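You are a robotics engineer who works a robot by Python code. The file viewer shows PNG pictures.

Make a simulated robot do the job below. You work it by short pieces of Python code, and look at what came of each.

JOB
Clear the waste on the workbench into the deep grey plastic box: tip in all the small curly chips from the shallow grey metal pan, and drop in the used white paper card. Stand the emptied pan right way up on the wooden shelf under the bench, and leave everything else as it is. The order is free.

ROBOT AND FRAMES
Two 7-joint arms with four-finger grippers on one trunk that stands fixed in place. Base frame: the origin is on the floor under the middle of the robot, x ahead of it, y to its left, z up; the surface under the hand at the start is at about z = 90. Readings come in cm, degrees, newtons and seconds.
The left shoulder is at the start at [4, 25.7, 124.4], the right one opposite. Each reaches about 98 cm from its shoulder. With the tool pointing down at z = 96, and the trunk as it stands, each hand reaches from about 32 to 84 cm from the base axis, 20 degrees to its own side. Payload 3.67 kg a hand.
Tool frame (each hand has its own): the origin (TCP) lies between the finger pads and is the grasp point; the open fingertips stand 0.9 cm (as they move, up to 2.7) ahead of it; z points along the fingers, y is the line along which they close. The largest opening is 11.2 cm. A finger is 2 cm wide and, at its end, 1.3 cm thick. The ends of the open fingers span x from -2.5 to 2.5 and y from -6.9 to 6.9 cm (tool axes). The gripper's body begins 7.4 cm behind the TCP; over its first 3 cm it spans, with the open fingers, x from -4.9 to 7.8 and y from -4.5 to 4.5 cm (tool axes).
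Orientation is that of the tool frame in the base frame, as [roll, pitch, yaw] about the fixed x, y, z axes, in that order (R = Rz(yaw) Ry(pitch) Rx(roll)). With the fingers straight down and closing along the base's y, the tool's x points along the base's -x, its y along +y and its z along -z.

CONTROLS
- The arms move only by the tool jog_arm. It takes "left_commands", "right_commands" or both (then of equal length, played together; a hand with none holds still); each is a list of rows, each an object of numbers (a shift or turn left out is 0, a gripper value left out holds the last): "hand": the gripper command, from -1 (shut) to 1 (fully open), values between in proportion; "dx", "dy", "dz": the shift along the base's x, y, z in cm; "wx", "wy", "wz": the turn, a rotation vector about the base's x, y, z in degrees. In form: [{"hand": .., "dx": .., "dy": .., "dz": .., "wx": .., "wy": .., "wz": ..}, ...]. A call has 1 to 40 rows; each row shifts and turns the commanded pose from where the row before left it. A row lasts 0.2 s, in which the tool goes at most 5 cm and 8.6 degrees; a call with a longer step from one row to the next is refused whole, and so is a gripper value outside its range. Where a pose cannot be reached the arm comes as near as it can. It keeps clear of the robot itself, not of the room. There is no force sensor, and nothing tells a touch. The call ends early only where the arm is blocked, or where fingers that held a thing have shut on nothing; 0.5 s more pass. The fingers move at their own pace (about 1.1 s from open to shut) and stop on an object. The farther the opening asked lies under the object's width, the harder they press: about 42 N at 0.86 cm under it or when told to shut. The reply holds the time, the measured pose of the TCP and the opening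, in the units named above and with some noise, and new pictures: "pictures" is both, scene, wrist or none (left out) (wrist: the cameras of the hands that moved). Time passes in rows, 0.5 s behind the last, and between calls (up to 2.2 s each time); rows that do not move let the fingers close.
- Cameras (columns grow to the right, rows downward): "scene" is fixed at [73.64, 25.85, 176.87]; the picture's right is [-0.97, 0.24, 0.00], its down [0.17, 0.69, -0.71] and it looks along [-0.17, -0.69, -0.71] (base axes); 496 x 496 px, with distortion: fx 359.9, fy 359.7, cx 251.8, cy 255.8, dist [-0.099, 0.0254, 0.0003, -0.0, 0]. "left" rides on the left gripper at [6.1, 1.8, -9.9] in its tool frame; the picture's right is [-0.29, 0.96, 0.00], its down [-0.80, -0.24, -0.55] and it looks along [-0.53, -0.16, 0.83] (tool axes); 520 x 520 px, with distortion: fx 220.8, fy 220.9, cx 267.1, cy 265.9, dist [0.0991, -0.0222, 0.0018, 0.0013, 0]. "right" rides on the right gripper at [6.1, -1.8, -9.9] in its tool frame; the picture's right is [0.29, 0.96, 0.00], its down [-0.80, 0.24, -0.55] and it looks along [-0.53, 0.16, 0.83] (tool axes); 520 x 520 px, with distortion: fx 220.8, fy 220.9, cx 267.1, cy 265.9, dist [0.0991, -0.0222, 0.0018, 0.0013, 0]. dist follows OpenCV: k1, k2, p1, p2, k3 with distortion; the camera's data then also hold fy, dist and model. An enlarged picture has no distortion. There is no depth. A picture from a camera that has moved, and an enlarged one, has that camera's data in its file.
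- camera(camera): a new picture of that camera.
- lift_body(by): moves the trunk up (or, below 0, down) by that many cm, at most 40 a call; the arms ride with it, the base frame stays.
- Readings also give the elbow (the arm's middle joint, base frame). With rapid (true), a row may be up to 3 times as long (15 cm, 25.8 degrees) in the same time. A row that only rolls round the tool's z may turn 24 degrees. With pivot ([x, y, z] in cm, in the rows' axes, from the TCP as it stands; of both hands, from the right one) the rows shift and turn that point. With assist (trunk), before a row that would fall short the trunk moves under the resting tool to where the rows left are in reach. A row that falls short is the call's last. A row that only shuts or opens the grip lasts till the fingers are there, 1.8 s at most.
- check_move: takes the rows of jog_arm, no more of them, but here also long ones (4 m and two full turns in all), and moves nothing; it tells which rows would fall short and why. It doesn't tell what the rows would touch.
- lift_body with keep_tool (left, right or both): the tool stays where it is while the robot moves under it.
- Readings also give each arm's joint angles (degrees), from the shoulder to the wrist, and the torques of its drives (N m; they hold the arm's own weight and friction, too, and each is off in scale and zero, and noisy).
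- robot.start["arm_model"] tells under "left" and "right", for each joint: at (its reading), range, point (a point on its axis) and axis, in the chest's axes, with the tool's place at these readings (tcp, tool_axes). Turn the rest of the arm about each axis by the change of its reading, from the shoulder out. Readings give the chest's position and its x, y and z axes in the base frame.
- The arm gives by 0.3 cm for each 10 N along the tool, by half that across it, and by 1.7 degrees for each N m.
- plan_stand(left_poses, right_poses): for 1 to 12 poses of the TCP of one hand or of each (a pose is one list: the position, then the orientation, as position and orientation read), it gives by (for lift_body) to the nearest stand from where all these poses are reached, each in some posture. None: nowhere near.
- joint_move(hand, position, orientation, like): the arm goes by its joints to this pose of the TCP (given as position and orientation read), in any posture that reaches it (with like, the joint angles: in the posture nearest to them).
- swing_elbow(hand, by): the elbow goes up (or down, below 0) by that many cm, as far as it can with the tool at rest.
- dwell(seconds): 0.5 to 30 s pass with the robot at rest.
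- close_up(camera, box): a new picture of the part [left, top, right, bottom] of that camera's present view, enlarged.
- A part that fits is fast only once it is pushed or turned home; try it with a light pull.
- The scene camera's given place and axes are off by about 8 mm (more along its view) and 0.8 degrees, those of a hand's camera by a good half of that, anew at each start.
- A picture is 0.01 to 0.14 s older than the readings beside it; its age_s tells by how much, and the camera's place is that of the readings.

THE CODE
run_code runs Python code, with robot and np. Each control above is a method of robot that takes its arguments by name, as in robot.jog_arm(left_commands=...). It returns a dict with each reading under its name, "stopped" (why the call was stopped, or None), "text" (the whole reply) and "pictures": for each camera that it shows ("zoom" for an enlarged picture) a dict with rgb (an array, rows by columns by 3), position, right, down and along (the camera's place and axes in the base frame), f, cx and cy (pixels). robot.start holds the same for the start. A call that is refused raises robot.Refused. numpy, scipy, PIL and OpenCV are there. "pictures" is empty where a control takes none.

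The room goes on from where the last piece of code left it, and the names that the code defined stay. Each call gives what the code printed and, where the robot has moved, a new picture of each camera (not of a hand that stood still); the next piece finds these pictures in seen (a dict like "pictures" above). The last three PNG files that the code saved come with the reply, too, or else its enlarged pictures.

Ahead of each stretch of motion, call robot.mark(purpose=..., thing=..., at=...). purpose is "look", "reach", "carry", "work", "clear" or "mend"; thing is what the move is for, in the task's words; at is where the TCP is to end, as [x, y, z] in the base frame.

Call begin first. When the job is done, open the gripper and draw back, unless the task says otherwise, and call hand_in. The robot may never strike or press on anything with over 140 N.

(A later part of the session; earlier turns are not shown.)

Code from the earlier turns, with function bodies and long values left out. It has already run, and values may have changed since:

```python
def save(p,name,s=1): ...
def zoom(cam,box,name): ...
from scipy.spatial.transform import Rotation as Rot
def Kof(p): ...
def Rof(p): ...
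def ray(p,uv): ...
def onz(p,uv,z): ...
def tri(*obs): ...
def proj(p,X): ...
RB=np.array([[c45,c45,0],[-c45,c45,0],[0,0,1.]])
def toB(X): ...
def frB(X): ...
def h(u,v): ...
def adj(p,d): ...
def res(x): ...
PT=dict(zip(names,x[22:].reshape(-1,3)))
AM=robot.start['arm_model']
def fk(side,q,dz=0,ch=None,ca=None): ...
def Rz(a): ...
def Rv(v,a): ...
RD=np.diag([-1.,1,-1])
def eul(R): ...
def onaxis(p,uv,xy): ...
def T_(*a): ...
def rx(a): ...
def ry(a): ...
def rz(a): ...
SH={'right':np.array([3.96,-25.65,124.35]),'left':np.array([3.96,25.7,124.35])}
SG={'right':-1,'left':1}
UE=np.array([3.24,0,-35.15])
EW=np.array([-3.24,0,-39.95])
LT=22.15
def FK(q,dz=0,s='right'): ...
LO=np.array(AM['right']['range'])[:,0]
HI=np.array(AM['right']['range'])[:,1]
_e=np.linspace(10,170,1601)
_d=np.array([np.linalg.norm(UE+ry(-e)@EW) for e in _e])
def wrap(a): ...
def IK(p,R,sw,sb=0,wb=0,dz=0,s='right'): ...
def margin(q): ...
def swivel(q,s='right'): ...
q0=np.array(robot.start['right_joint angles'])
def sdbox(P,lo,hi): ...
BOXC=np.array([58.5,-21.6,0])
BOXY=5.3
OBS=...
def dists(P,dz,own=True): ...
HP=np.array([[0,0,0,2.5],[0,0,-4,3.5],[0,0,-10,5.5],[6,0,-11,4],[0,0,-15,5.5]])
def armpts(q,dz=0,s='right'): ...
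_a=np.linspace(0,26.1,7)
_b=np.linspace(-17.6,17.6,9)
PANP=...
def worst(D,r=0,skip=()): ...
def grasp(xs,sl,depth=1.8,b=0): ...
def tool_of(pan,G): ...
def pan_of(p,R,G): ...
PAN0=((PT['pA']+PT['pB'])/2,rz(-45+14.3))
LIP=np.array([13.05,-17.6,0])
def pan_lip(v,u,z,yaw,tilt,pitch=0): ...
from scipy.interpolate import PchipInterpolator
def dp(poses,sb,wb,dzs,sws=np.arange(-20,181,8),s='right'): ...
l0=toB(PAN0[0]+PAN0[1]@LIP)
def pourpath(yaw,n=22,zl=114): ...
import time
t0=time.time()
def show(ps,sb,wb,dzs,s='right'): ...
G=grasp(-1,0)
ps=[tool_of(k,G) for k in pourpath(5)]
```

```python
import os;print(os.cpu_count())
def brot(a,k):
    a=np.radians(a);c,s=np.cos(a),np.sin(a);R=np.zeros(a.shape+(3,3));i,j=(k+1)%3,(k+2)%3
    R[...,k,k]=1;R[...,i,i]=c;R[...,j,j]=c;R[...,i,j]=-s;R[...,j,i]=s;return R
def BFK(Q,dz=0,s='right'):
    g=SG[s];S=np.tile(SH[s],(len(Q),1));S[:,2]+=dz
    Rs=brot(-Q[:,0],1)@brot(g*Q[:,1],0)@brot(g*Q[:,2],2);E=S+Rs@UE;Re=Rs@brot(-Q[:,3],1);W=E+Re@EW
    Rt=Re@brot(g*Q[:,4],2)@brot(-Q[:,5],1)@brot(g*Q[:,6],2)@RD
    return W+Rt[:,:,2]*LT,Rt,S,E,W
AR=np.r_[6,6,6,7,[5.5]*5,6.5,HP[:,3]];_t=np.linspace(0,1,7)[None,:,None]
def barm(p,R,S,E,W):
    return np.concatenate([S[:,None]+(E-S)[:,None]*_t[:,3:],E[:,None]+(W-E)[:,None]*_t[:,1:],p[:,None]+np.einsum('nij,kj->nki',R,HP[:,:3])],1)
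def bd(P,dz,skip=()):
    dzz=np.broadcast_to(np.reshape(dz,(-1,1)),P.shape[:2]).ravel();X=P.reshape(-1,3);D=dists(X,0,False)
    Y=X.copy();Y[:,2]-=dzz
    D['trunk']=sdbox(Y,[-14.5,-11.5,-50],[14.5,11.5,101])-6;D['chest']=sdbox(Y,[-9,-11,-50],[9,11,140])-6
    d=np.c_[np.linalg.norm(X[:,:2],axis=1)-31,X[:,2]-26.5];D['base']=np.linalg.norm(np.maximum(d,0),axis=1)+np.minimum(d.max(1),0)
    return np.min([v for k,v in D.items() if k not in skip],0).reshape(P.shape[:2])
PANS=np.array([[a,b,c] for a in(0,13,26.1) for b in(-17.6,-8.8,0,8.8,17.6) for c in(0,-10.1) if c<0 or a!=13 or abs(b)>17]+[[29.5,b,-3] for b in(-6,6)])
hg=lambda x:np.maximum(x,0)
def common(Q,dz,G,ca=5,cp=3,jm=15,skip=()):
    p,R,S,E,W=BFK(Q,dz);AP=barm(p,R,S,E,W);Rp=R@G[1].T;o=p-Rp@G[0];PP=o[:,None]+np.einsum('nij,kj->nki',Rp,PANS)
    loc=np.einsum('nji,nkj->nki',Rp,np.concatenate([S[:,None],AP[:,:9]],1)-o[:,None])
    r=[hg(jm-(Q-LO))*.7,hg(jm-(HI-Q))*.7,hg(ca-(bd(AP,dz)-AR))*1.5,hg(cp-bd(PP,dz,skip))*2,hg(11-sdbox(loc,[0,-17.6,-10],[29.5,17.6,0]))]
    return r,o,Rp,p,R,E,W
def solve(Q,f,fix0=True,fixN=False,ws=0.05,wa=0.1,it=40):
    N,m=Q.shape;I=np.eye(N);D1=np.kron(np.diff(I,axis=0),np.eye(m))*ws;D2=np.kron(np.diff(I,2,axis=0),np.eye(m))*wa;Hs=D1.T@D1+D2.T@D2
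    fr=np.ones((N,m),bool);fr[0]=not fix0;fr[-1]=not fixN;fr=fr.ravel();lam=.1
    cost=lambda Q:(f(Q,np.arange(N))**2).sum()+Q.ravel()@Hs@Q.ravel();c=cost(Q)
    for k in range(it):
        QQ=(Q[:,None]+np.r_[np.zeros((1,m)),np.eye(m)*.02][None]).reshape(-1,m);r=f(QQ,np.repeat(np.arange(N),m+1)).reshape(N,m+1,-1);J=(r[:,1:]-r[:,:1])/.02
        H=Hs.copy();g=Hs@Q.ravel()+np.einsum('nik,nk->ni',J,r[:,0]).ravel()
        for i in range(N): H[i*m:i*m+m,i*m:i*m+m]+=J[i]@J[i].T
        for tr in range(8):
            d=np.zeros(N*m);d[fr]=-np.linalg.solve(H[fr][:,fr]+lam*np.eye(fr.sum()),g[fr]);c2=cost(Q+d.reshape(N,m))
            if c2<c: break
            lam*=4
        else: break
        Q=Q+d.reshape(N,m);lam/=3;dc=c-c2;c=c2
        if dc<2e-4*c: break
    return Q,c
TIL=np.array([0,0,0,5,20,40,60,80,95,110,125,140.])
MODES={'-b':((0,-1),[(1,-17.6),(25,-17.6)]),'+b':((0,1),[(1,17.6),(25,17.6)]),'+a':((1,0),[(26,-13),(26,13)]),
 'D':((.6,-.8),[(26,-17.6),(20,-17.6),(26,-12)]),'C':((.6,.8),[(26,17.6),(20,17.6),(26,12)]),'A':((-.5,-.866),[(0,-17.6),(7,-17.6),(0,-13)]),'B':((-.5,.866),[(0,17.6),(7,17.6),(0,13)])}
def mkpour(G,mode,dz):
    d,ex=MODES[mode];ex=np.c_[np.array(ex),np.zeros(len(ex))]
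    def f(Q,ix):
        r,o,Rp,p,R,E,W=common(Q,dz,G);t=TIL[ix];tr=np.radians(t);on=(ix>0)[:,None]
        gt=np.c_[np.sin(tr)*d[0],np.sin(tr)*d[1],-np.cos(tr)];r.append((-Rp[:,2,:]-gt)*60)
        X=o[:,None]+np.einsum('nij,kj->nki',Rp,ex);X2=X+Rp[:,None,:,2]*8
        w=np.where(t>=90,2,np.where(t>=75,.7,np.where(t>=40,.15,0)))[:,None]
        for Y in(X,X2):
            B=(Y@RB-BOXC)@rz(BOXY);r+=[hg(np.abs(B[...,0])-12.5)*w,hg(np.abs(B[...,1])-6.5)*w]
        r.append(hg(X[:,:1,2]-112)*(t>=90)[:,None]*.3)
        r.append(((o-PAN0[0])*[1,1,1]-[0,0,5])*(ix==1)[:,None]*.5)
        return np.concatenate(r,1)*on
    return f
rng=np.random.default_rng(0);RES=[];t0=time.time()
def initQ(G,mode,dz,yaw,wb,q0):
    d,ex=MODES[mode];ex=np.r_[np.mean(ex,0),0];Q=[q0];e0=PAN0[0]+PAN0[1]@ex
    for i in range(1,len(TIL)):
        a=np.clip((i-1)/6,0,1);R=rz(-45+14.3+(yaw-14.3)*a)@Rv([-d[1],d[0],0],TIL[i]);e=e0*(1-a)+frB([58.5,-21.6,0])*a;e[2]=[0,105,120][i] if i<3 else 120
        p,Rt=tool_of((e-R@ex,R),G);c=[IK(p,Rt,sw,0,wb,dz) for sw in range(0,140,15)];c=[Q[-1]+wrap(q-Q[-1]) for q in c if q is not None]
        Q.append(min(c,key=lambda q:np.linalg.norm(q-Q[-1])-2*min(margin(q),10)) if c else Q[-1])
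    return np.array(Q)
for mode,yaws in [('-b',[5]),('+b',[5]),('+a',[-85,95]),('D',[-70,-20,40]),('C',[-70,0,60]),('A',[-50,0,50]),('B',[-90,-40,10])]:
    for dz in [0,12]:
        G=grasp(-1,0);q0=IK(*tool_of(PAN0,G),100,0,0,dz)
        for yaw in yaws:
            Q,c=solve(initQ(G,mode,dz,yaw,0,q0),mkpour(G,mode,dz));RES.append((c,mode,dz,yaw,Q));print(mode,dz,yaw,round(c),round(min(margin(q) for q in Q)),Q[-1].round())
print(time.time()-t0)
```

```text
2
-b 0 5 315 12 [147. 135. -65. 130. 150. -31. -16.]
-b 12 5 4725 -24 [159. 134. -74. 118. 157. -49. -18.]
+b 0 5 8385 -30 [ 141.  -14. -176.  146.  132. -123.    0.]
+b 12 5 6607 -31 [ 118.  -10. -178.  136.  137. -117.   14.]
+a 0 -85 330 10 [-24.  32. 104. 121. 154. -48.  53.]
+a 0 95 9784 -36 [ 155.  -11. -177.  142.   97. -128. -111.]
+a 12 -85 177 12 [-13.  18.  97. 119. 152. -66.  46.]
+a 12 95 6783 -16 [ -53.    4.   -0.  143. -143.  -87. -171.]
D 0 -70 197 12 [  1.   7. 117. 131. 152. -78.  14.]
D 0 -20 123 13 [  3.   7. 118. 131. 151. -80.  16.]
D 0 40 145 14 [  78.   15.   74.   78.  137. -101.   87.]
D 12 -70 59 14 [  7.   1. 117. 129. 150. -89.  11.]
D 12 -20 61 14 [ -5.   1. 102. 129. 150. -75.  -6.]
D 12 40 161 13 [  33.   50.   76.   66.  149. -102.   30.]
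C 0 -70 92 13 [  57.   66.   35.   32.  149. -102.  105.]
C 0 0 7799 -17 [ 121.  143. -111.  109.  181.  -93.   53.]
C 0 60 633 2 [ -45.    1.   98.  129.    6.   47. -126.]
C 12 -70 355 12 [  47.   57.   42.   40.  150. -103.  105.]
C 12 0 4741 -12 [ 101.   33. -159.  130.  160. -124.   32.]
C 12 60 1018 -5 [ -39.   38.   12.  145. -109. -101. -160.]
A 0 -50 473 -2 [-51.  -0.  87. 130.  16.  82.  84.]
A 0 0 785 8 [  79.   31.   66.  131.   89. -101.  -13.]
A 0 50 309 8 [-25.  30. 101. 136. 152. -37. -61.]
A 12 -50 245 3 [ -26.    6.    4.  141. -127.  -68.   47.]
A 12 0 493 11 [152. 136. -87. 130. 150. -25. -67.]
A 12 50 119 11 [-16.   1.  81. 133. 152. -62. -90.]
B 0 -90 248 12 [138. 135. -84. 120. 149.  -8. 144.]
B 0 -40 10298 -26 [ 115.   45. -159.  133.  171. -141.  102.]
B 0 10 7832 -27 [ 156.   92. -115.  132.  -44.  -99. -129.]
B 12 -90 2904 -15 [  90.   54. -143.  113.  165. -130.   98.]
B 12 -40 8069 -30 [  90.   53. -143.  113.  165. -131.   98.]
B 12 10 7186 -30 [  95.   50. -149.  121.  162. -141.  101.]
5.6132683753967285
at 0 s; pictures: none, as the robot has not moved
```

```python
def desc(Q,dz,G,ex=None):
    dzs=np.broadcast_to(dz,len(Q))
    for i,q in enumerate(Q):
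        p,R,S,E,W,_=FK(q,dzs[i]);o,Rp=pan_of(p,R,G);P,r,_,_=armpts(q,dzs[i])
        print(i,q.round().astype(int),'sw',round(swivel(q)),'E',toB(E).round().astype(int),'W',toB(W).round().astype(int),'T',toB(p).round().astype(int),'' if ex is None else toB(o+Rp@ex).round().astype(int),'a',toB(Rp[:,0]).round(1),'c',toB(Rp[:,2]).round(1),worst(dists(P,dzs[i]),r),worst(dists(o+PANP@Rp.T,dzs[i])))
for c,mode,dz,yaw,Q in sorted(RES,key=lambda r:r[0])[:7]:
    print(mode,dz,yaw,c);desc(Q,dz,G,np.r_[MODES[mode][1][0],0])
```

```text
, 'top')
1 [ 69  55 -78  96  78 -86 -31] sw 84 E [ 55 -19 129] W [ 62  20 125] T [ 62  20 103] [ 70   4 105] a [0.9 0.4 0. ] c [-0. -0.  1.] (10.7, 'top') (4.9, 'top')
2 [ 49  61 -52 108  73 -96 -41] sw 74 E [ 53 -25 125] W [ 60  14 128] T [ 60  14 106] [ 70   0 108] a [0.8 0.6 0. ] c [-0.  0.  1.] (9.7, 'box') (5.4, 'box')
3 [  27   65  -23  119   75 -100  -50] sw 68 E [ 50 -31 123] W [ 58   7 133] T [ 58   9 111] [ 70  -4 111] a [0.7 0.7 0. ] c [ 0.  -0.1  1. ] (7.9, 'box') (3.0, 'box')
4 [  4  65  12 125  87 -99 -56] sw 61 E [ 47 -35 122] W [ 59  -1 140] T [ 57   6 119] [ 69  -6 115] a [0.7 0.7 0.2] c [ 0.1 -0.3  0.9] (6.8, 'box') (3.0, 'box')
5 [-17  59  47 125 102 -95 -61] sw 52 E [ 41 -39 120] W [ 61 -13 144] T [ 58   1 127] [ 69 -11 119] a [0.8 0.5 0.3] c [ 0.1 -0.6  0.8] (4.8, 'box') (3.0, 'box')
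6 [-33  44  67 127 116 -88 -72] sw 47 E [ 32 -42 116] W [ 59 -26 140] T [ 57  -6 129] [ 67 -15 117] a [0.8 0.3 0.4] c [ 0.1 -0.9  0.5] (4.8, 'box') (3.0, 'box')
7 [-38  28  73 127 129 -82 -83] sw 44 E [ 22 -41 112] W [ 56 -34 133] T [ 56 -12 129] [ 65 -17 115] a [0.9 0.1 0.5] c [-0.  -1.   0.2] (7.1, 'box') (4.3, 'box')
8 [-39  15  74 128 137 -77 -92] sw 43 E [ 15 -38 110] W [ 52 -38 127] T [ 55 -16 129] [ 63 -18 114] a [ 0.9 -0.2  0.5] c [-0.1 -1.  -0.1] (6.2, 'box') (4.9, 'box')
9 [-35   7  74 129 144 -72 -96] sw 38 E [ 13 -34 108] W [ 49 -38 124] T [ 54 -18 132] [ 63 -17 117] a [ 0.8 -0.4  0.5] c [-0.2 -0.9 -0.3] (4.8, 'box') (8.0, 'box')
10 [-27   3  77 130 150 -67 -95] sw 28 E [ 14 -30 105] W [ 48 -39 124] T [ 54 -21 137] [ 64 -17 123] a [ 0.7 -0.5  0.4] c [-0.3 -0.8 -0.6] (4.1, 'box') (14.5, 'green')
11 [-16   1  81 133 152 -62 -90] sw 16 E [ 17 -25 102] W [ 47 -38 126] T [ 53 -24 142] [ 64 -18 131] a [ 0.7 -0.7  0.3] c [-0.2 -0.6 -0.7] (3.2, 'box') (20.2, 'green')
D 0 -20 123.46156037027757
0 [  99   54 -107   94   95  -80  -20] sw 100 E [ 56 -18 127] W [ 63  21 121] T [63 21 98] [ 92  11 100] a [ 1.   0.2 -0. ] c [ 0. -0.  1.] (5.9, 'top') (0.1, 'top')
1 [ 96  56 -96  98  93 -88 -12] sw 93 E [ 56 -19 126] W [ 62  20 125] T [ 62  20 103] [ 90   7 105] a [1.  0.1 0. ] c [-0. -0.  1.] (10.7, 'top') (4.5, 'orange')
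2 [ 90  59 -85 108  92 -95  -4] sw 87 E [ 56 -21 125] W [ 57  19 129] T [ 57  19 107] [ 85   5 108] a [ 1.   0.1 -0. ] c [0. 0. 1.] (9.2, 'box') (3.8, 'orange')
3 [  81   63  -67  118   96 -100    4] sw 80 E [ 55 -24 123] W [ 52  15 133] T [ 51  17 111] [ 79   2 110] a [ 1.   0.1 -0.1] c [ 0.1 -0.1  1. ] (7.0, 'box') (3.2, 'orange')
4 [  67   69  -39  120  107 -101   13] sw 69 E [ 54 -28 121] W [ 54   7 141] T [ 50  13 120] [ 74  -6 112] a [ 1.  -0.1 -0.2] c [ 0.2 -0.3  0.9] (5.4, 'box') (2.9, 'box')
5 [  47   83    3  111  120 -100   22] sw 55 E [ 49 -36 124] W [ 59 -12 154] T [ 57   3 137] [ 70 -20 119] a [ 0.9 -0.3 -0.4] c [ 0.1 -0.6  0.8] (6.4, 'gauge') (2.9, 'box')
6 [ 19  90  43 100 129 -93  25] sw 41 E [ 47 -39 127] W [ 57 -23 162] T [ 57  -4 151] [ 68 -20 127] a [ 0.8 -0.3 -0.5] c [ 0.  -0.9  0.5] (5.5, 'gauge') (12.8, 'box')
7 [-10  88  78  95 137 -84  23] sw 31 E [ 47 -40 126] W [ 58 -30 163] T [ 56  -8 159] [ 67 -15 130] a [ 0.8 -0.1 -0.6] c [ 0.1 -1.   0.2] (4.6, 'gauge') (17.0, 'wall')
8 [-34  71 100 104 144 -73  16] sw 30 E [ 41 -43 117] W [ 57 -37 154] T [ 57 -15 155] [ 67 -14 126] a [ 0.8  0.1 -0.6] c [ 0.  -1.  -0.1] (3.3, 'box') (16.5, 'wall')
9 [-34  42 108 122 149 -65  13] sw 23 E [ 29 -44 105] W [ 46 -45 141] T [ 50 -24 149] [ 62 -18 120] a [ 0.8  0.  -0.6] c [-0.2 -0.9 -0.3] (4.5, 'box') (11.3, 'box')
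10 [-18  23 111 130 150 -68  15] sw 9 E [ 25 -35  95] W [ 38 -48 131] T [ 43 -31 143] [ 57 -19 118] a [ 0.9  0.1 -0.5] c [-0.2 -0.8 -0.6] (4.4, 'box') (9.1, 'box')
11 [  3   7 118 131 151 -80  16] sw -6 E [ 26 -20  90] W [ 32 -50 116] T [ 37 -36 133] [ 54 -20 112] a [ 0.9  0.2 -0.4] c [-0.2 -0.6 -0.8] (4.3, 'box') (3.7, 'box')
D 0 40 145.00359467996628
0 [  99   54 -107   94   95  -80  -20] sw 100 E [ 56 -18 127] W [ 63  21 121] T [63 21 98] [ 92  11 100] a [ 1.   0.2 -0. ] c [ 0. -0.  1.] (5.9, 'top') (0.1, 'top')
1 [  99   56 -100   97   95  -87   -8] sw 96 E [ 56 -19 127] W [ 62  21 126] T [ 62  21 104] [ 89   5 105] a [1.  0.1 0. ] c [-0. -0.  1.] (11.1, 'top') (3.5, 'orange')
2 [100  56 -91 107  97 -95   5] sw 91 E [ 56 -19 128] W [ 55  21 132] T [ 55  21 110] [ 81   4 111] a [ 1.  0. -0.] c [ 0. -0.  1.] (11.6, 'box') (2.9, 'orange')
3 [  97   59  -78  115  103 -100   17] sw 85 E [ 56 -21 128] W [ 50  17 139] T [ 49  19 117] [ 74   0 116] a [ 1.  -0.1 -0.1] c [ 0.  -0.1  1. ] (11.4, 'box') (5.7, 'box')
4 [  93   65  -57  119  113 -100   30] sw 74 E [ 55 -25 127] W [ 49   9 148] T [ 46  16 127] [ 67  -6 119] a [ 1.  -0.2 -0.2] c [ 0.1 -0.3  0.9] (11.1, 'box') (2.9, 'box')
5 [  88   72  -29  117  122 -100   42] sw 53 E [ 53 -30 127] W [ 48  -6 158] T [ 46   8 142] [ 60 -14 124] a [ 0.9 -0.3 -0.4] c [ 0.1 -0.6  0.8] (11.0, 'box') (7.5, 'box')
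6 [  81   72    0  114  128 -100   50] sw 17 E [ 52 -31 126] W [ 45 -21 164] T [ 42  -2 153] [ 55 -16 128] a [ 0.8 -0.2 -0.5] c [ 0.1 -0.9  0.5] (10.2, 'box') (11.5, 'chest')
7 [  74   66   26  110  132 -100   55] sw -18 E [ 53 -29 124] W [ 45 -34 162] T [ 39 -12 159] [ 51 -17 130] a [ 0.8  0.1 -0.6] c [ 0.2 -1.   0.2] (8.0, 'box') (10.2, 'chest')
8 [  68   58   44  107  133 -101   57] sw -33 E [ 54 -26 120] W [ 49 -41 157] T [ 41 -21 159] [ 50 -16 129] a [ 0.7  0.3 -0.6] c [ 0.4 -0.9 -0.1] (4.7, 'box') (14.2, 'chest')
9 [  71   52   53  100  132 -101   59] sw -44 E [ 55 -23 120] W [ 54 -47 151] T [ 45 -29 159] [ 50 -17 130] a [ 0.6  0.6 -0.6] c [ 0.4 -0.8 -0.3] (4.3, 'box') (20.6, 'chest')
10 [  76   42   61   90  132 -100   64] sw -55 E [ 56 -16 120] W [ 65 -47 144] T [ 52 -34 157] [ 48 -16 131] a [ 0.3  0.8 -0.5] c [ 0.6 -0.6 -0.6] (4.3, 'box') (22.7, 'box')
11 [  78   15   74   78  137 -101   87] sw -68 E [ 53  -1 118] W [ 82 -26 128] T [ 68 -28 145] [ 46 -20 125] a [-0.5  0.7 -0.4] c [ 0.6  0.1 -0.8] (4.7, 'box') (16.0, 'box')
D 12 40 161.35032108125796
0 [  85   51 -104   90   87  -72  -20] sw 100 E [ 56 -16 133] W [ 63  21 121] T [63 21 98] [ 92  11 100] a [ 1.   0.2 -0. ] c [ 0. -0.  1.] (5.9, 'top') (0.1, 'top')
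1 [ 78  55 -89  96  82 -82 -13] sw 90 E [ 56 -19 132] W [ 62  20 126] T [ 62  20 104] [ 90   7 106] a [1.  0.2 0. ] c [-0. -0.  1.] (11.2, 'top') (4.8, 'orange')
2 [ 71  60 -73 108  81 -93  -6] sw 82 E [ 55 -22 130] W [ 57  18 132] T [ 57  18 110] [ 85   4 112] a [ 1.   0.1 -0. ] c [ 0. -0.  1.] (14.9, 'box') (2.7, 'orange')
3 [  60   66  -52  118   87 -100    4] sw 75 E [ 54 -26 130] W [ 55  13 139] T [ 54  14 117] [ 80  -4 116] a [ 1.  -0.  -0.1] c [ 0.1 -0.1  1. ] (14.1, 'box') (2.1, 'box')
4 [  48   73  -23  120  101 -100   15] sw 67 E [ 52 -31 131] W [ 58   3 150] T [ 55  10 130] [ 75 -13 121] a [ 0.9 -0.2 -0.2] c [ 0.1 -0.3  0.9] (13.8, 'gauge') (2.9, 'box')
5 [  37   74   10  117  116 -100   22] sw 52 E [ 51 -34 131] W [ 58  -8 161] T [ 54   6 144] [ 70 -15 126] a [ 0.9 -0.3 -0.4] c [ 0.2 -0.6  0.8] (11.8, 'gauge') (9.9, 'box')
6 [  25   70   38  112  128 -100   22] sw 31 E [ 49 -35 128] W [ 58 -21 165] T [ 53  -2 154] [ 67 -15 129] a [ 0.9 -0.1 -0.5] c [ 0.2 -0.8  0.5] (9.7, 'gauge') (15.3, 'box')
7 [  16   63   59  106  139 -100   21] sw 14 E [ 48 -35 124] W [ 61 -33 162] T [ 54 -12 158] [ 66 -16 129] a [ 0.8  0.2 -0.6] c [ 0.3 -0.9  0.2] (8.0, 'gauge') (18.5, 'box')
8 [  10   57   68   99  146 -101   18] sw 8 E [ 46 -34 120] W [ 64 -41 155] T [ 56 -20 157] [ 65 -16 127] a [ 0.7  0.4 -0.6] c [ 0.4 -0.9 -0.1] (4.5, 'box') (18.5, 'box')
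9 [  15   55   73   88  149 -101   20] sw -1 E [ 46 -33 120] W [ 67 -48 151] T [ 59 -29 158] [ 65 -18 129] a [ 0.7  0.5 -0.6] c [ 0.4 -0.9 -0.3] (4.1, 'box') (16.7, 'wall')
10 [  25   52   74   78  149 -101   25] sw -12 E [ 48 -30 120] W [ 71 -52 144] T [ 63 -36 157] [ 64 -18 131] a [ 0.6  0.7 -0.5] c [ 0.4 -0.7 -0.6] (4.0, 'box') (14.3, 'wall')
11 [  33   50   76   66  149 -102   30] sw -22 E [ 50 -27 120] W [ 75 -54 136] T [ 68 -42 153] [ 64 -18 132] a [ 0.4  0.8 -0.4] c [ 0.4 -0.5 -0.8] (4.1, 'box') (11.5, 'wall')
at 0 s; pictures: none, as the robot has not moved
```

```python
RES=[]
MODES['-bD']=((.26,-.966),[(9,-17.6),(26,-17.6)])
for sl in [0,25]:
  for mode,yaws in [('-b',[5,-25,30]),('-bD',[5,-25,30]),('+a',[-85]),('D',[-70,-20,40]),('A',[0,50])]:
    for dz in [0,12]:
        G=grasp(1,sl);q0=IK(*tool_of(PAN0,G),100,0,1,dz);best=None
        for yaw in yaws:
            Q,c=solve(initQ(G,mode,dz,yaw,1,q0),mkpour(G,mode,dz))
            if best is None or c<best[0]: best=(c,mode,dz,sl,Q)
        RES.append(best);print(sl,mode,dz,round(best[0]),round(min(margin(q) for q in best[4])),best[4][-1].round())
for c,mode,dz,sl,Q in RES:
    if (mode,dz,sl) in [('-b',12,25),('-b',12,0),('-bD',12,25),('-b',0,25)]:
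        print(mode,dz,sl,c);desc(Q,dz,grasp(1,sl),LIP)
```

```text
a [1.  0.2 0. ] c [ 0. -0.  1.] (5.9, 'top') (0.1, 'top')
1 [  72   55  -81   96 -101   85  -24] sw 86 E [ 55 -19 130] W [ 62  20 125] T [ 62  20 103] [ 80   8 105] a [0.9 0.3 0. ] c [-0. -0.  1.] (10.8, 'top') (4.9, 'top')
2 [  54   61  -58  108 -106   95  -28] sw 76 E [ 54 -24 126] W [ 59  15 129] T [ 59  15 106] [ 78   5 108] a [ 0.9  0.4 -0. ] c [ 0. -0.  1.] (10.7, 'box') (5.4, 'box')
3 [  33   65  -31  121 -103  100  -30] sw 69 E [ 51 -29 124] W [ 55   9 133] T [ 54  11 111] [ 74   2 111] a [0.9 0.5 0. ] c [ 0.  -0.1  1. ] (8.3, 'box') (2.9, 'box')
4 [ 10  65   5 129 -90 100 -32] sw 61 E [ 48 -34 122] W [ 55   1 140] T [ 52   8 119] [ 71  -1 115] a [0.9 0.5 0. ] c [ 0.2 -0.3  0.9] (6.7, 'box') (2.8, 'box')
5 [-13  59  46 129 -70 100 -33] sw 51 E [ 42 -39 120] W [ 58 -12 146] T [ 52   1 129] [ 70  -8 119] a [ 0.9  0.4 -0. ] c [ 0.2 -0.6  0.8] (4.8, 'box') (3.0, 'orange')
6 [-32  44  74 129 -50 100 -43] sw 43 E [ 32 -42 116] W [ 56 -27 144] T [ 50  -9 133] [ 65 -14 119] a [ 0.9  0.3 -0. ] c [ 0.3 -0.8  0.5] (4.8, 'box') (5.0, 'box')
7 [-42  26  84 129 -32 100 -53] sw 45 E [ 20 -42 114] W [ 52 -38 137] T [ 45 -17 133] [ 59 -18 116] a [ 1.   0.3 -0. ] c [ 0.3 -0.9  0.2] (10.7, 'gauge') (5.9, 'box')
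8 [-48  15  82 129 -24  93 -62] sw 51 E [ 12 -41 114] W [ 49 -41 131] T [ 45 -20 133] [ 58 -18 115] a [ 1.   0.2 -0. ] c [ 0.2 -1.  -0.1] (6.8, 'gauge') (6.5, 'box')
9 [-51   8  78 130 -15  85 -70] sw 54 E [  8 -40 114] W [ 46 -41 126] T [ 45 -20 134] [ 58 -15 117] a [1.  0.1 0. ] c [ 0.1 -0.9 -0.3] (4.2, 'gauge') (8.0, 'box')
10 [-52  -1  73 130  -6  81 -81] sw 56 E [  3 -36 114] W [ 42 -42 120] T [ 45 -24 133] [ 59 -17 117] a [ 1.  -0.1 -0. ] c [-0.1 -0.8 -0.6] (3.6, 'gauge') (8.8, 'box')
11 [-52  -2  71 129   8  81 -86] sw 57 E [  3 -36 114] W [ 42 -42 118] T [ 44 -28 135] [ 59 -18 122] a [ 1.  -0.1 -0. ] c [-0.1 -0.6 -0.8] (3.6, 'chest') (12.1, 'green')
-b 0 25 117.78873638747324
0 [  94   39 -103   83  -93  103  -17] sw 100 E [ 56  -9 126] W [ 61  30 118] T [63 21 98] [ 80   7 100] a [ 1.   0.2 -0. ] c [ 0. -0.  1.] (5.9, 'top') (0.1, 'top')
1 [ 105   40 -114   88  -84  101  -15] sw 108 E [ 55 -10 131] W [ 59  29 122] T [ 62  20 102] [ 78   6 104] a [1.  0.2 0. ] c [-0. -0.  1.] (9.5, 'top') (3.6, 'top')
2 [ 112   44 -118  100  -79  100   -6] sw 110 E [ 55 -13 133] W [ 55  26 124] T [ 56  17 104] [ 73   2 106] a [ 1.   0.2 -0. ] c [ 0. -0.  1.] (11.3, 'top') (3.3, 'orange')
3 [ 118   51 -116  113  -74  100    4] sw 107 E [ 55 -18 135] W [ 50  22 129] T [ 51  14 108] [ 66  -2 108] a [ 1.   0.1 -0. ] c [ 0.  -0.1  1. ] (14.9, 'box') (3.0, 'orange')
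4 [ 125   64 -107  122  -68  100    9] sw 98 E [ 53 -26 134] W [ 48  14 139] T [ 48  12 117] [ 62  -5 112] a [1. 0. 0.] c [ 0.  -0.3  0.9] (14.7, 'box') (4.0, 'box')
5 [132  79 -92 126 -61 100  10] sw 83 E [ 50 -34 131] W [ 47   1 149] T [ 47   7 128] [ 60  -8 118] a [ 1. -0. -0.] c [-0.  -0.6  0.8] (11.5, 'gauge') (4.0, 'box')
6 [136  92 -78 125 -51 100   3] sw 58 E [ 46 -40 126] W [ 46 -13 156] T [ 46   0 138] [ 59 -10 123] a [ 1.  0. -0.] c [ 0.  -0.9  0.5] (4.7, 'gauge') (10.7, 'box')
7 [137 111 -68 123 -39  99 -10] sw 34 E [ 39 -45 118] W [ 47 -29 154] T [ 45 -11 141] [ 59 -15 124] a [ 1.   0.1 -0. ] c [ 0.1 -1.   0.2] (4.4, 'gauge') (13.5, 'green')
8 [137 130 -70 120 -28 100 -26] sw 32 E [ 31 -46 110] W [ 49 -41 146] T [ 45 -20 138] [ 58 -18 121] a [ 1.   0.2 -0. ] c [ 0.2 -1.  -0.1] (4.9, 'box') (12.0, 'box')
9 [133 133 -73 111 -14 100 -36] sw 37 E [ 29 -47 110] W [ 53 -47 142] T [ 46 -26 140] [ 58 -18 123] a [ 1.   0.3 -0. ] c [ 0.3 -0.9 -0.3] (5.6, 'gauge') (13.9, 'box')
10 [123 134 -74 100   2 100 -44] sw 47 E [ 27 -48 113] W [ 57 -52 139] T [ 49 -31 142] [ 58 -19 127] a [ 0.9  0.4 -0. ] c [ 0.3 -0.8 -0.6] (4.5, 'gauge') (16.7, 'green')
11 [109 134 -75  93  21 100 -52] sw 61 E [ 25 -50 118] W [ 61 -54 136] T [ 52 -36 145] [ 58 -19 132] a [ 0.9  0.4 -0. ] c [ 0.3 -0.6 -0.8] (4.4, 'gauge') (20.4, 'green')
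-b 12 25 125.31069573813315
0 [  82   36 -104   76  -99   95  -17] sw 100 E [ 55  -7 132] W [ 61  30 118] T [63 21 98] [ 80   7 100] a [ 1.   0.2 -0. ] c [-0.  0.  1.] (5.9, 'top') (0.1, 'top')
1 [  88   40 -105   85  -98   97  -18] sw 100 E [ 56  -9 134] W [ 59  29 123] T [ 62  20 103] [ 80   8 105] a [0.9 0.3 0. ] c [-0. -0.  1.] (10.6, 'top') (4.8, 'top')
2 [  86   47 -103   98 -101   99  -14] sw 98 E [ 56 -13 134] W [ 55  25 123] T [ 58  16 103] [ 77   4 105] a [0.9 0.4 0. ] c [-0.  0.  1.] (10.2, 'top') (4.4, 'top')
3 [  76   55  -92  110 -104  100   -6] sw 90 E [ 56 -19 131] W [ 51  20 124] T [ 53  13 103] [ 71   0 103] a [1.  0.3 0. ] c [ 0.  -0.1  1. ] (10.3, 'top') (3.0, 'top')
4 [  57   64  -61  121 -102  101    2] sw 78 E [ 54 -26 128] W [ 51  14 131] T [ 51  13 109] [ 66  -3 105] a [ 1.   0.1 -0. ] c [ 0.  -0.3  0.9] (12.2, 'box') (2.8, 'box')
5 [ 31  75  -9 129 -87 100   5] sw 70 E [ 50 -34 130] W [ 54   2 147] T [ 54   8 126] [ 66  -8 116] a [ 1.  -0.1 -0. ] c [-0.1 -0.6  0.8] (11.0, 'gauge') (2.5, 'orange')
6 [  3  76  46 129 -68 101   2] sw 54 E [ 47 -38 130] W [ 51 -11 160] T [ 52   2 142] [ 64 -10 127] a [ 1.  -0.1 -0. ] c [-0.1 -0.9  0.5] (8.3, 'gauge') (10.3, 'orange')
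7 [-21  60  88 130 -49 102  -9] sw 29 E [ 40 -42 122] W [ 48 -28 159] T [ 47 -10 147] [ 60 -14 129] a [ 1.   0.1 -0. ] c [ 0.1 -1.   0.2] (5.7, 'gauge') (15.8, 'green')
8 [-36  34  98 130 -38 101 -33] sw 33 E [ 25 -43 114] W [ 48 -40 147] T [ 46 -19 140] [ 59 -18 122] a [ 1.   0.1 -0. ] c [ 0.1 -1.  -0.1] (9.6, 'box') (12.0, 'green')
9 [-40  15  94 127 -34  99 -50] sw 39 E [ 14 -39 111] W [ 46 -46 136] T [ 45 -24 134] [ 58 -20 117] a [ 1.  0. -0.] c [ 0.  -0.9 -0.3] (8.8, 'chest') (7.9, 'box')
10 [-40   5  92 126 -27  94 -58] sw 41 E [ 10 -36 110] W [ 43 -48 129] T [ 45 -27 132] [ 59 -19 117] a [ 1.  -0.1  0. ] c [-0.1 -0.8 -0.6] (4.8, 'gauge') (8.4, 'box')
11 [-39   0  92 124 -17  90 -60] sw 41 E [  7 -34 109] W [ 40 -50 125] T [ 44 -30 135] [ 59 -20 122] a [ 1.  -0.2  0. ] c [-0.1 -0.6 -0.8] (4.3, 'chest') (12.3, 'green')
-bD 12 25 86.34321746816055
0 [  82   36 -104   76  -99   95  -17] sw 100 E [ 55  -7 132] W [ 61  30 118] T [63 21 98] [ 80   7 100] a [ 1.   0.2 -0. ] c [-0.  0.  1.] (5.9, 'top') (0.1, 'top')
1 [  86   40 -103   84 -100   98  -19] sw 99 E [ 56  -9 134] W [ 59  29 123] T [ 62  20 103] [ 80   8 105] a [0.9 0.3 0. ] c [-0. -0.  1.] (10.6, 'top') (4.8, 'top')
2 [  84   47 -101   96 -102  100  -15] sw 96 E [ 56 -13 133] W [ 56  25 123] T [ 59  17 103] [ 78   5 105] a [0.9 0.3 0. ] c [-0.  0.  1.] (10.6, 'top') (4.8, 'top')
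3 [  76   55  -91  108 -103  101   -8] sw 90 E [ 56 -19 131] W [ 53  21 124] T [ 55  13 103] [ 72   0 103] a [ 1.   0.3 -0. ] c [ 0.  -0.1  1. ] (10.7, 'top') (2.3, 'orange')
4 [ 58  63 -62 119 -97 101   2] sw 78 E [ 54 -25 128] W [ 53  15 131] T [ 51  13 109] [ 65  -3 104] a [ 1.   0.1 -0.1] c [ 0.1 -0.3  0.9] (12.4, 'box') (2.9, 'box')
5 [ 36  72 -15 126 -82 101  11] sw 68 E [ 51 -32 129] W [ 55   3 147] T [ 52   9 125] [ 61  -7 114] a [ 1.  -0.1 -0.2] c [ 0.  -0.6  0.8] (11.9, 'gauge') (2.9, 'box')
6 [  9  71  35 128 -70 100  13] sw 52 E [ 48 -36 127] W [ 54 -10 156] T [ 53   3 138] [ 60  -9 122] a [ 1.  -0.2 -0.2] c [-0.1 -0.9  0.5] (7.7, 'gauge') (5.7, 'box')
7 [-13  57  74 128 -59 101   4] sw 31 E [ 41 -40 120] W [ 53 -26 156] T [ 52  -8 144] [ 60 -14 124] a [ 1.  -0.2 -0.3] c [-0.1 -1.   0.2] (4.7, 'box') (10.1, 'box')
8 [-26  34  89 129 -50 100 -15] sw 28 E [ 28 -40 112] W [ 51 -38 145] T [ 51 -17 138] [ 58 -18 117] a [ 1.  -0.1 -0.3] c [-0.1 -1.  -0.1] (4.9, 'box') (5.4, 'box')
9 [-30  17  94 128 -40 100 -29] sw 29 E [ 19 -37 108] W [ 46 -45 136] T [ 47 -23 134] [ 56 -19 115] a [ 1.  -0.1 -0.2] c [-0.1 -0.9 -0.3] (9.3, 'box') (2.9, 'box')
10 [-31   6  96 123 -30 100 -37] sw 31 E [ 13 -33 107] W [ 42 -50 128] T [ 44 -29 132] [ 54 -20 115] a [ 1.  -0.1 -0.2] c [-0.2 -0.8 -0.6] (4.9, 'gauge') (3.3, 'box')
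11 [-31   1  98 118 -19 100 -41] sw 32 E [ 11 -31 106] W [ 39 -54 123] T [ 42 -34 132] [ 53 -22 118] a [ 1.  -0.  -0.2] c [-0.2 -0.6 -0.8] (4.5, 'chest') (6.9, 'box')
at 0 s; pictures: none, as the robot has not moved
```

```python
qL0=np.array(robot.start['left_joint angles']);qR0=np.array(robot.start['right_joint angles'])
pL=frB([19,38,68]);RL=rz(-45-55)@ry(-48)@RD
for sw in [20,40,60,80,100]:
    print(sw,[IK(pL,RL,sw,0,wb,0,'left').round() for wb in(0,1)])
def jpath(qa,qb,dz=0,s='right',n=9):
    for t in np.linspace(0,1,n):
        q=qa+(qb-qa)*t;p,R,S,E,W,_=FK(q,dz,s);P,r,_,_=armpts(q,dz,s)
        print(round(t,2),'T',toB(p).round(),'z',toB(R[:,2]).round(1),'E',toB(E).round(),worst(dists(P,dz),r))
qL1=IK(pL,RL,60,0,1,0,'left');jpath(qL0,qL1,0,'left')
CARD=np.mean([PT['c%d'%i] for i in range(4)],0);RC=rz(-45)@RD
qR1=IK(CARD+[0,0,9],RC,95,0,1);print(qR1);jpath(qR0,qR1)
def Rof_e(e): return Rot.from_euler('xyz',e,degrees=True).as_matrix()
def mkrows(poses,hand=None):
    rows=[]
    for i in range(1,len(poses)):
        d=poses[i][0]-poses[i-1][0];w=np.degrees(Rot.from_matrix(poses[i][1]@poses[i-1][1].T).as_rotvec())
        r=dict(zip(['dx','dy','dz','wx','wy','wz'],map(float,np.r_[d,w])))
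        if hand is not None: r['hand']=float(hand)
        rows.append(r)
    return rows
def spline(keys,vs=4.0,va=7.0,ease=True):
    """smooth path through key poses, one pose per row"""
    P=np.array([k[0] for k in keys]);R0=keys[0][1];V=np.degrees(Rot.from_matrix([k[1]@R0.T for k in keys]).as_rotvec())
    t=np.r_[0,np.cumsum(np.maximum(np.linalg.norm(np.diff(P,axis=0),axis=1)/vs,np.linalg.norm(np.diff(V,axis=0),axis=1)/va)+1e-6)]
    f=PchipInterpolator(t,np.c_[P,V]);tt=np.linspace(0,t[-1],400);X=f(tt);d=np.diff(X,axis=0)
    s=np.r_[0,np.cumsum(np.maximum(np.linalg.norm(d[:,:3],axis=1)/vs,np.linalg.norm(d[:,3:],axis=1)/va))]
    n=max(1,int(np.ceil(s[-1]+(1 if ease else 0))));w=np.ones(n)
    if ease and n>2: w[0]=w[-1]=.5
    X=f(np.interp(np.r_[0,np.cumsum(w)]/w.sum()*s[-1],s,tt))
    return [(x[:3],Rot.from_rotvec(np.radians(x[3:])).as_matrix()@R0) for x in X]
ST=dict(robot.start)
def cur(s='right'): return np.array(ST[s+'_position']),Rof_e(ST[s+'_orientation'])
psL=spline([cur('left'),(frB([17,38,112]),rz(-45)@ry(-22)@RD),(pL,RL)],4.8,8)
print(len(psL),robot.check_move(left_commands=mkrows(psL))['text'])
```

```text
20 [array([ -5.,  15.,  -7.,  91.,  62., -88., -96.]), array([  -5.,   15.,   -7.,   91., -118.,   88.,   84.])]
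40 [array([ -1.,  29., -22.,  91.,  76., -75., -91.]), array([  -1.,   29.,  -22.,   91., -104.,   75.,   89.])]
60 [array([  9.,  42., -41.,  91.,  90., -62., -89.]), array([  9.,  42., -41.,  91., -90.,  62.,  91.])]
80 [array([ 26.,  51., -67.,  91., 106., -49., -92.]), array([ 26.,  51., -67.,  91., -74.,  49.,  88.])]
100 [array([  51.,   53., -100.,   91.,  128.,  -37., -101.]), array([  51.,   53., -100.,   91.,  -52.,   37.,   79.])]
0.0 T [ 34.  25. 142.] z [ 0.  0. -1.] E [  3.  42. 145.] (6.1, 'chest')
0.12 T [ 38.  29. 135.] z [ 0.  -0.2 -1. ] E [  4.  47. 137.] (8.3, 'chest')
0.25 T [ 40.  32. 126.] z [ 0.1 -0.4 -0.9] E [  4.  50. 129.] (9.9, 'chest')
0.38 T [ 42.  35. 117.] z [ 0.1 -0.6 -0.8] E [  2.  52. 121.] (10.9, 'chest')
0.5 T [ 41.  38. 108.] z [ 0.2 -0.7 -0.7] E [ -2.  52. 113.] (7.6, 'vise')
0.62 T [39. 39. 97.] z [ 0.3 -0.7 -0.7] E [ -7.  50. 106.] (-1.7, 'vise')
0.75 T [34. 40. 87.] z [ 0.4 -0.7 -0.6] E [-13.  48. 101.] (-3.6, 'vise')
0.88 T [28. 40. 77.] z [ 0.4 -0.7 -0.6] E [-20.  44.  98.] (3.1, 'vise')
1.0 T [19. 38. 68.] z [ 0.4 -0.6 -0.7] E [-26.  41.  97.] (13.7, 'chest')
[ 93.35  16.58 -94.8   71.99 -85.76  87.35 -79.82]
0.0 T [ 63.  -5. 146.] z [ 0.  0. -1.] E [ 40. -32. 149.] (15.1, 'chest')
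0.12 T [ 81. -15. 141.] z [ 0.4  0.1 -0.9] E [ 42. -38. 142.] (18.0, 'chest')
0.25 T [ 95. -22. 134.] z [ 0.8  0.1 -0.6] E [ 45. -40. 133.] (7.4, 'wall')
0.38 T [103. -16. 128.] z [ 0.9  0.2 -0.3] E [ 48. -38. 125.] (-0.9, 'wall')
0.5 T [103.   2. 126.] z [0.9 0.5 0. ] E [ 52. -32. 119.] (-0.6, 'wall')
0.62 T [ 90.  27. 124.] z [0.4 0.9 0.2] E [ 54. -23. 116.] (0.6, 'box')
0.75 T [ 66.  44. 119.] z [-0.3  1.  -0.1] E [ 55. -14. 117.] (1.2, 'box')
0.88 T [ 48.  48. 108.] z [-0.5  0.5 -0.6] E [ 54.  -4. 121.] (3.6, 'vise')
1.0 T [ 46.  44. 102.] z [ 0. -0. -1.] E [ 50.   4. 126.] (5.5, 'vise')
20 left hand would fall short: row 10, 13, 14, 15, 16, 17, 18, 19 (row 10: joint 4 at its end (1 is at the shoulder); short by 2.3 cm and 3.0 degrees; another posture of the arm reaches the last pose; with assist the robot looks for a place from which the rows are in reach)
at 0 s; pictures: scene
```

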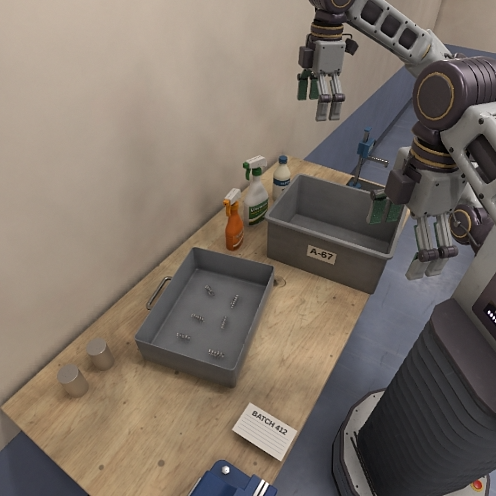

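```python
TIL=np.array([0,0,0,5,20,40,60,80,95,110,125,137,148.])
RES0=[]
for c,mode,dz,sl,Q in RES:
    if dz==12 and mode in('-b','-bD','D'):
        Q=np.r_[Q,Q[-1:]].copy();Q[:,4]+=180;Q[:,5]*=-1;G=grasp(-1,sl)
        Q,c=solve(Q,mkpour(G,mode,dz));RES0.append((c,mode,dz,sl,Q));print(mode,sl,round(c))
for c,mode,dz,sl,Q in RES0:
    if sl==0: print(mode);desc(Q[4:],dz,grasp(-1,sl),np.array([26,-17.6,0]))
```

```text
-b 0 203
-bD 0 132
D 0 73
-b 25 138
-bD 25 95
D 25 242
-b
0 [   9   65    5  129   91 -100  -34] sw 61 E [ 47 -34 122] W [ 55   1 140] T [ 52   8 119] [ 83   6 114] a [0.9 0.5 0. ] c [ 0.2 -0.3  0.9] (6.6, 'box') (2.8, 'box')
1 [ -14   59   47  129  111 -100  -34] sw 51 E [ 42 -39 120] W [ 58 -13 146] T [ 52   1 129] [ 82  -3 119] a [ 0.9  0.4 -0. ] c [ 0.2 -0.6  0.8] (4.8, 'box') (3.0, 'orange')
2 [ -31   44   76  129  131 -100  -40] sw 42 E [ 32 -42 116] W [ 56 -28 145] T [ 50 -10 134] [ 78 -11 120] a [ 0.9  0.3 -0. ] c [ 0.3 -0.8  0.5] (4.7, 'box') (6.0, 'box')
3 [ -35   26   86  130  145 -100  -44] sw 36 E [ 22 -40 111] W [ 51 -39 139] T [ 46 -17 135] [ 72 -16 118] a [ 1.   0.2 -0. ] c [ 0.2 -1.   0.2] (9.2, 'box') (7.7, 'box')
4 [-30  12  88 129 148 -99 -46] sw 30 E [ 17 -35 107] W [ 47 -43 132] T [ 45 -21 134] [ 71 -19 116] a [ 1.   0.1 -0. ] c [ 0.1 -1.  -0.1] (7.0, 'gauge') (7.4, 'box')
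5 [-20   5  90 130 148 -94 -43] sw 21 E [ 17 -28 104] W [ 45 -44 128] T [ 45 -23 136] [ 72 -20 119] a [ 1. -0.  0.] c [-0.  -0.9 -0.3] (4.5, 'gauge') (9.9, 'box')
6 [-11   1  95 131 150 -87 -38] sw 11 E [ 19 -23 102] W [ 43 -44 126] T [ 45 -26 139] [ 72 -21 123] a [ 1.  -0.1 -0. ] c [-0.1 -0.8 -0.6] (4.3, 'gauge') (12.5, 'green')
7 [ -4   1  98 131 152 -81 -34] sw 4 E [ 22 -20 101] W [ 42 -44 126] T [ 45 -29 142] [ 72 -22 128] a [ 1.  -0.2 -0. ] c [-0.1 -0.7 -0.7] (3.5, 'box') (15.5, 'green')
8 [  1   1 100 132 153 -74 -31] sw -1 E [ 24 -18 101] W [ 41 -44 126] T [ 44 -32 144] [ 72 -23 132] a [ 1.  -0.2 -0. ] c [-0.1 -0.5 -0.8] (3.0, 'box') (19.1, 'green')
-bD
0 [  22   69   -2  128   96 -100   -9] sw 64 E [ 50 -33 126] W [ 55   2 145] T [ 52   9 124] [ 80  -4 117] a [ 1.   0.2 -0.1] c [ 0.1 -0.3  0.9] (10.1, 'gauge') (2.9, 'box')
1 [  3  67  37 129 113 -98  -5] sw 52 E [ 47 -37 125] W [ 55  -9 153] T [ 51   4 136] [ 76  -8 122] a [ 1.   0.1 -0.2] c [ 0.2 -0.6  0.8] (6.7, 'gauge') (6.4, 'box')
2 [-15  57  66 128 129 -95 -10] sw 39 E [ 41 -40 120] W [ 55 -22 153] T [ 50  -4 142] [ 73 -11 122] a [ 1.   0.2 -0.2] c [ 0.2 -0.8  0.5] (4.6, 'box') (9.2, 'box')
3 [-25  33  83 129 139 -97 -20] sw 29 E [ 28 -39 111] W [ 53 -36 143] T [ 49 -15 139] [ 70 -17 116] a [ 1.   0.1 -0.3] c [ 0.2 -1.   0.2] (4.7, 'box') (5.4, 'box')
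4 [ -23   14   90  129  145 -100  -25] sw 23 E [ 20 -33 106] W [ 47 -43 133] T [ 46 -21 135] [ 66 -19 112] a [ 1.   0.1 -0.3] c [ 0.1 -1.  -0.1] (6.7, 'box') (3.0, 'box')
5 [-15   3  97 129 148 -99 -23] sw 15 E [ 18 -26 103] W [ 42 -46 128] T [ 43 -25 135] [ 64 -20 112] a [ 1.   0.  -0.2] c [-0.1 -0.9 -0.3] (4.8, 'gauge') (3.5, 'box')
6 [ -5   1 103 128 150 -94 -18] sw 5 E [ 21 -21 101] W [ 40 -47 125] T [ 43 -29 137] [ 65 -21 117] a [ 1.  -0.  -0.2] c [-0.1 -0.8 -0.6] (4.6, 'chest') (8.1, 'box')
7 [  3   1 109 129 151 -88 -13] sw -3 E [ 24 -18 101] W [ 37 -48 124] T [ 41 -33 140] [ 65 -23 122] a [ 1.  -0.1 -0.2] c [-0.2 -0.7 -0.7] (4.0, 'box') (13.5, 'box')
8 [  8   1 113 130 152 -81 -10] sw -8 E [ 26 -15 101] W [ 36 -48 123] T [ 40 -36 142] [ 64 -24 127] a [ 1.  -0.1 -0.2] c [-0.2 -0.5 -0.8] (3.7, 'box') (18.1, 'box')
D
0 [  45   73  -19  117   99 -100   18] sw 66 E [ 52 -32 131] W [ 60   2 150] T [ 58  10 129] [ 75 -16 121] a [ 0.9 -0.4 -0.2] c [ 0.1 -0.3  0.9] (13.2, 'gauge') (2.9, 'box')
1 [ 27  76  17 117 113 -97  22] sw 54 E [ 50 -35 131] W [ 59  -9 160] T [ 57   5 143] [ 71 -17 125] a [ 0.9 -0.3 -0.4] c [ 0.1 -0.6  0.8] (10.6, 'gauge') (8.5, 'box')
2 [  6  71  49 115 126 -93  18] sw 39 E [ 47 -37 128] W [ 59 -20 162] T [ 55  -1 151] [ 68 -15 126] a [ 0.8 -0.1 -0.5] c [ 0.2 -0.8  0.5] (7.3, 'gauge') (12.0, 'box')
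3 [-13  57  74 115 137 -90  11] sw 28 E [ 41 -39 120] W [ 59 -32 155] T [ 55 -10 151] [ 66 -15 122] a [ 0.8  0.1 -0.6] c [ 0.2 -1.   0.2] (4.7, 'box') (11.9, 'box')
4 [-24  32  89 122 145 -91   2] sw 24 E [ 28 -38 111] W [ 53 -43 142] T [ 52 -21 144] [ 62 -19 114] a [ 0.8  0.1 -0.6] c [ 0.1 -1.  -0.1] (4.7, 'box') (5.3, 'box')
5 [-19  15  96 126 149 -91   0] sw 17 E [ 22 -31 105] W [ 46 -47 133] T [ 47 -26 141] [ 58 -19 112] a [ 0.8  0.1 -0.6] c [-0.1 -0.9 -0.3] (5.9, 'box') (3.5, 'box')
6 [ -8   4 103 127 149 -90   2] sw 7 E [ 21 -23 102] W [ 40 -49 127] T [ 44 -31 139] [ 58 -18 114] a [ 0.9  0.1 -0.5] c [-0.2 -0.8 -0.6] (5.0, 'box') (5.1, 'box')
7 [  2   2 111 128 150 -87   6] sw -3 E [ 24 -18 101] W [ 36 -49 124] T [ 41 -35 140] [ 58 -19 118] a [ 0.9  0.1 -0.4] c [-0.2 -0.6 -0.7] (4.6, 'box') (9.4, 'box')
8 [  9   1 118 129 151 -83  10] sw -9 E [ 26 -15 101] W [ 33 -49 122] T [ 38 -38 140] [ 57 -20 123] a [ 0.9  0.1 -0.3] c [-0.2 -0.5 -0.8] (4.3, 'chest') (14.0, 'box')
at 0 s; pictures: none, as the robot has not moved
```

```python
print(swivel(qL0,'left'))
def sim(q,poses,dz=0,s='right',k=0.0,qr=None,sub=4):
    out=[q.copy()];q=q.copy()
    for (p,R) in poses[1:]:
        for it in range(sub+4):
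            t,Rt,S,E,W,ax=FK(q,dz,s);o=np.array([S,S,S,E,W,W,W]);J=np.r_[np.cross(ax,t-o).T/30,ax.T]
            e=np.r_[(p-t)/30,Rot.from_matrix(R@Rt.T).as_rotvec()]/max(1,sub-it);fr=np.ones(7)
            for _ in range(3):
                Jf=J*fr;Ji=Jf.T@np.linalg.inv(Jf@Jf.T+1e-4*np.eye(6));d=np.degrees(Ji@e)
                if k and it<sub: d+=(np.eye(7)-Ji@Jf)@((qr-q)*fr)*k/sub
                bad=((q+d>HI)&(d>0))|((q+d<LO)&(d<0))
                if not bad.any(): break
                fr[bad]=0
            q=np.clip(q+d,LO,HI)
        out.append(q.copy())
    return np.array(out)
for i,q in enumerate(sim(qL0,psL,0,'left')): print(i,q.round(),round(swivel(q,'left')),toB(FK(q,0,'left')[4]).round())
for via in [[20,42,112],[17,46,112],[22,40,112]]:
  for yaw in [-20,-35]:
    psL=spline([cur('left'),(frB(via),rz(yaw)@ry(-8)@RD),(pL,RL)],4.8,8)
    print(via,yaw,len(psL),robot.check_move(left_commands=mkrows(psL))['text'])
for yaw in [-45,135]:
    qR1=IK(CARD+[0,0,9],rz(yaw)@RD,80,0,0,12);print(qR1);jpath(qR0,qR1,12)
```

```text
100.45820559722631
0 [ 125.    8.  -75.   75.  -59.  115. -101.] 100 [ 34.  25. 164.]
1 [ 123.   11.  -75.   80.  -60.  114. -103.] 100 [ 33.  26. 162.]
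2 [ 120.   19.  -74.   92.  -62.  111. -106.] 98 [ 29.  27. 159.]
3 [ 117.   26.  -74.  102.  -65.  108. -109.] 96 [ 26.  29. 156.]
4 [ 114.   34.  -73.  111.  -67.  105. -114.] 94 [ 22.  30. 153.]
5 [ 110.   42.  -72.  120.  -70.  102. -120.] 92 [ 18.  32. 149.]
6 [ 106.   50.  -72.  128.  -74.   98. -127.] 90 [ 15.  34. 145.]
7 [ 102.   58.  -72.  134.  -78.   93. -135.] 88 [ 12.  36. 141.]
8 [  96.   65.  -74.  140.  -83.   86. -144.] 88 [ 10.  37. 137.]
9 [  91.   71.  -77.  143.  -89.   78. -153.] 88 [  9.  38. 132.]
10 [  85.   73.  -81.  144.  -94.   71. -161.] 88 [  8.  39. 127.]
11 [  80.   76.  -85.  144. -100.   62. -169.] 88 [  7.  40. 122.]
12 [ 108.   74. -123.  143. -105.   47. -172.] 98 [  7.  41. 117.]
13 [ 101.   70. -123.  140. -112.   42. -172.] 99 [  7.  40. 113.]
14 [  90.   69. -123.  136. -124.   34. -172.] 99 [  7.  40. 106.]
15 [  82.   66. -123.  131. -133.   26. -172.] 101 [  6.  40. 100.]
16 [  94.   54. -144.  121. -133.    6. -172.] 119 [ 6. 43. 95.]
17 [  88.   49. -144.  112. -137.   -4. -172.] 124 [ 6. 45. 89.]
18 [  82.   43. -144.  103. -137.  -12. -172.] 129 [ 7. 46. 84.]
19 [  79.   39. -144.   92. -157.  -25. -157.] 134 [ 8. 50. 81.]
[20, 42, 112] -20 22 left hand would fall short: row 16, 17, 18, 19, 20, 21 (row 16: joint 3, 7 at its end (1 is at the shoulder); short by 2.6 cm and 7.0 degrees; another posture of the arm reaches the last pose; with assist the robot looks for a place from which the rows are in reach)
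[20, 42, 112] -35 20 left hand would fall short: row 13, 14, 15, 16, 17, 18, 19 (row 13: joint 3, 7 at its end (1 is at the shoulder); short by 1.9 cm and 4.0 degrees; another posture of the arm reaches the last pose; with assist the robot looks for a place from which the rows are in reach)
[17, 46, 112] -20 23 left hand would fall short: row 15, 16, 17, 18, 19, 20, 21, 22 (row 15: joint 3, 7 at its end (1 is at the shoulder); short by 0.7 cm and 1.0 degrees; another posture of the arm reaches the last pose; with assist the robot looks for a place from which the rows are in reach)
[17, 46, 112] -35 21 left hand would fall short: row 13, 14, 15, 16, 17, 18, 19, 20 (row 13: joint 7 at its end (1 is at the shoulder); short by 3.1 cm and 6.0 degrees; another posture of the arm reaches the last pose; with assist the robot looks for a place from which the rows are in reach)
[22, 40, 112] -20 22 left hand would fall short: row 16, 17, 18, 19, 20, 21 (row 16: joint 3, 7 at its end (1 is at the shoulder); short by 1.5 cm and 4.0 degrees; another posture of the arm reaches the last pose; with assist the robot looks for a place from which the rows are in reach)
[22, 40, 112] -35 20 left hand would fall short: row 13, 14, 15, 16, 17, 18, 19 (row 13: joint 3, 7 at its end (1 is at the shoulder); short by 0.7 cm and 1.0 degrees; another posture of the arm reaches the last pose; with assist the robot looks for a place from which the rows are in reach)
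[ 75.19  15.14 -84.34  68.72  76.06 -86.41  98.31]
0.0 T [ 63.  -5. 158.] z [ 0.  0. -1.] E [ 40. -32. 161.] (15.1, 'chest')
0.12 T [ 70. -14. 150.] z [-0.1  0.2 -1. ] E [ 42. -37. 154.] (18.0, 'chest')
0.25 T [ 75. -17. 138.] z [-0.2  0.3 -0.9] E [ 45. -39. 145.] (19.4, 'green')
0.38 T [ 77. -13. 124.] z [-0.3  0.3 -0.9] E [ 48. -38. 136.] (6.9, 'green')
0.5 T [ 76.  -3. 113.] z [-0.4  0.3 -0.9] E [ 51. -32. 129.] (2.1, 'box')
0.62 T [ 71.   9. 105.] z [-0.4  0.2 -0.9] E [ 53. -24. 125.] (3.0, 'orange')
0.75 T [ 64.  23. 102.] z [-0.4  0.1 -0.9] E [ 54. -15. 123.] (7.6, 'box')
0.88 T [ 55.  35. 101.] z [-0.3  0.  -1. ] E [ 52.  -5. 124.] (8.5, 'top')
1.0 T [ 46.  44. 102.] z [-0.  0. -1.] E [ 49.   4. 128.] (5.5, 'vise')
[ 75.19  15.14 -84.34  68.72  76.06 -86.41 -81.69]
0.0 T [ 63.  -5. 158.] z [ 0.  0. -1.] E [ 40. -32. 161.] (15.1, 'chest')
0.12 T [ 70. -14. 150.] z [-0.1  0.2 -1. ] E [ 42. -37. 154.] (18.0, 'chest')
0.25 T [ 75. -17. 138.] z [-0.2  0.3 -0.9] E [ 45. -39. 145.] (19.4, 'green')
0.38 T [ 77. -13. 124.] z [-0.3  0.3 -0.9] E [ 48. -38. 136.] (6.9, 'green')
0.5 T [ 76.  -3. 113.] z [-0.4  0.3 -0.9] E [ 51. -32. 129.] (2.1, 'box')
0.62 T [ 71.   9. 105.] z [-0.4  0.2 -0.9] E [ 53. -24. 125.] (1.3, 'orange')
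0.75 T [ 64.  23. 102.] z [-0.4  0.1 -0.9] E [ 54. -15. 123.] (7.6, 'box')
0.88 T [ 55.  35. 101.] z [-0.3  0.  -1. ] E [ 52.  -5. 124.] (8.5, 'top')
1.0 T [ 46.  44. 102.] z [-0.  0. -1.] E [ 49.   4. 128.] (5.5, 'vise')
at 0 s; pictures: scene
```

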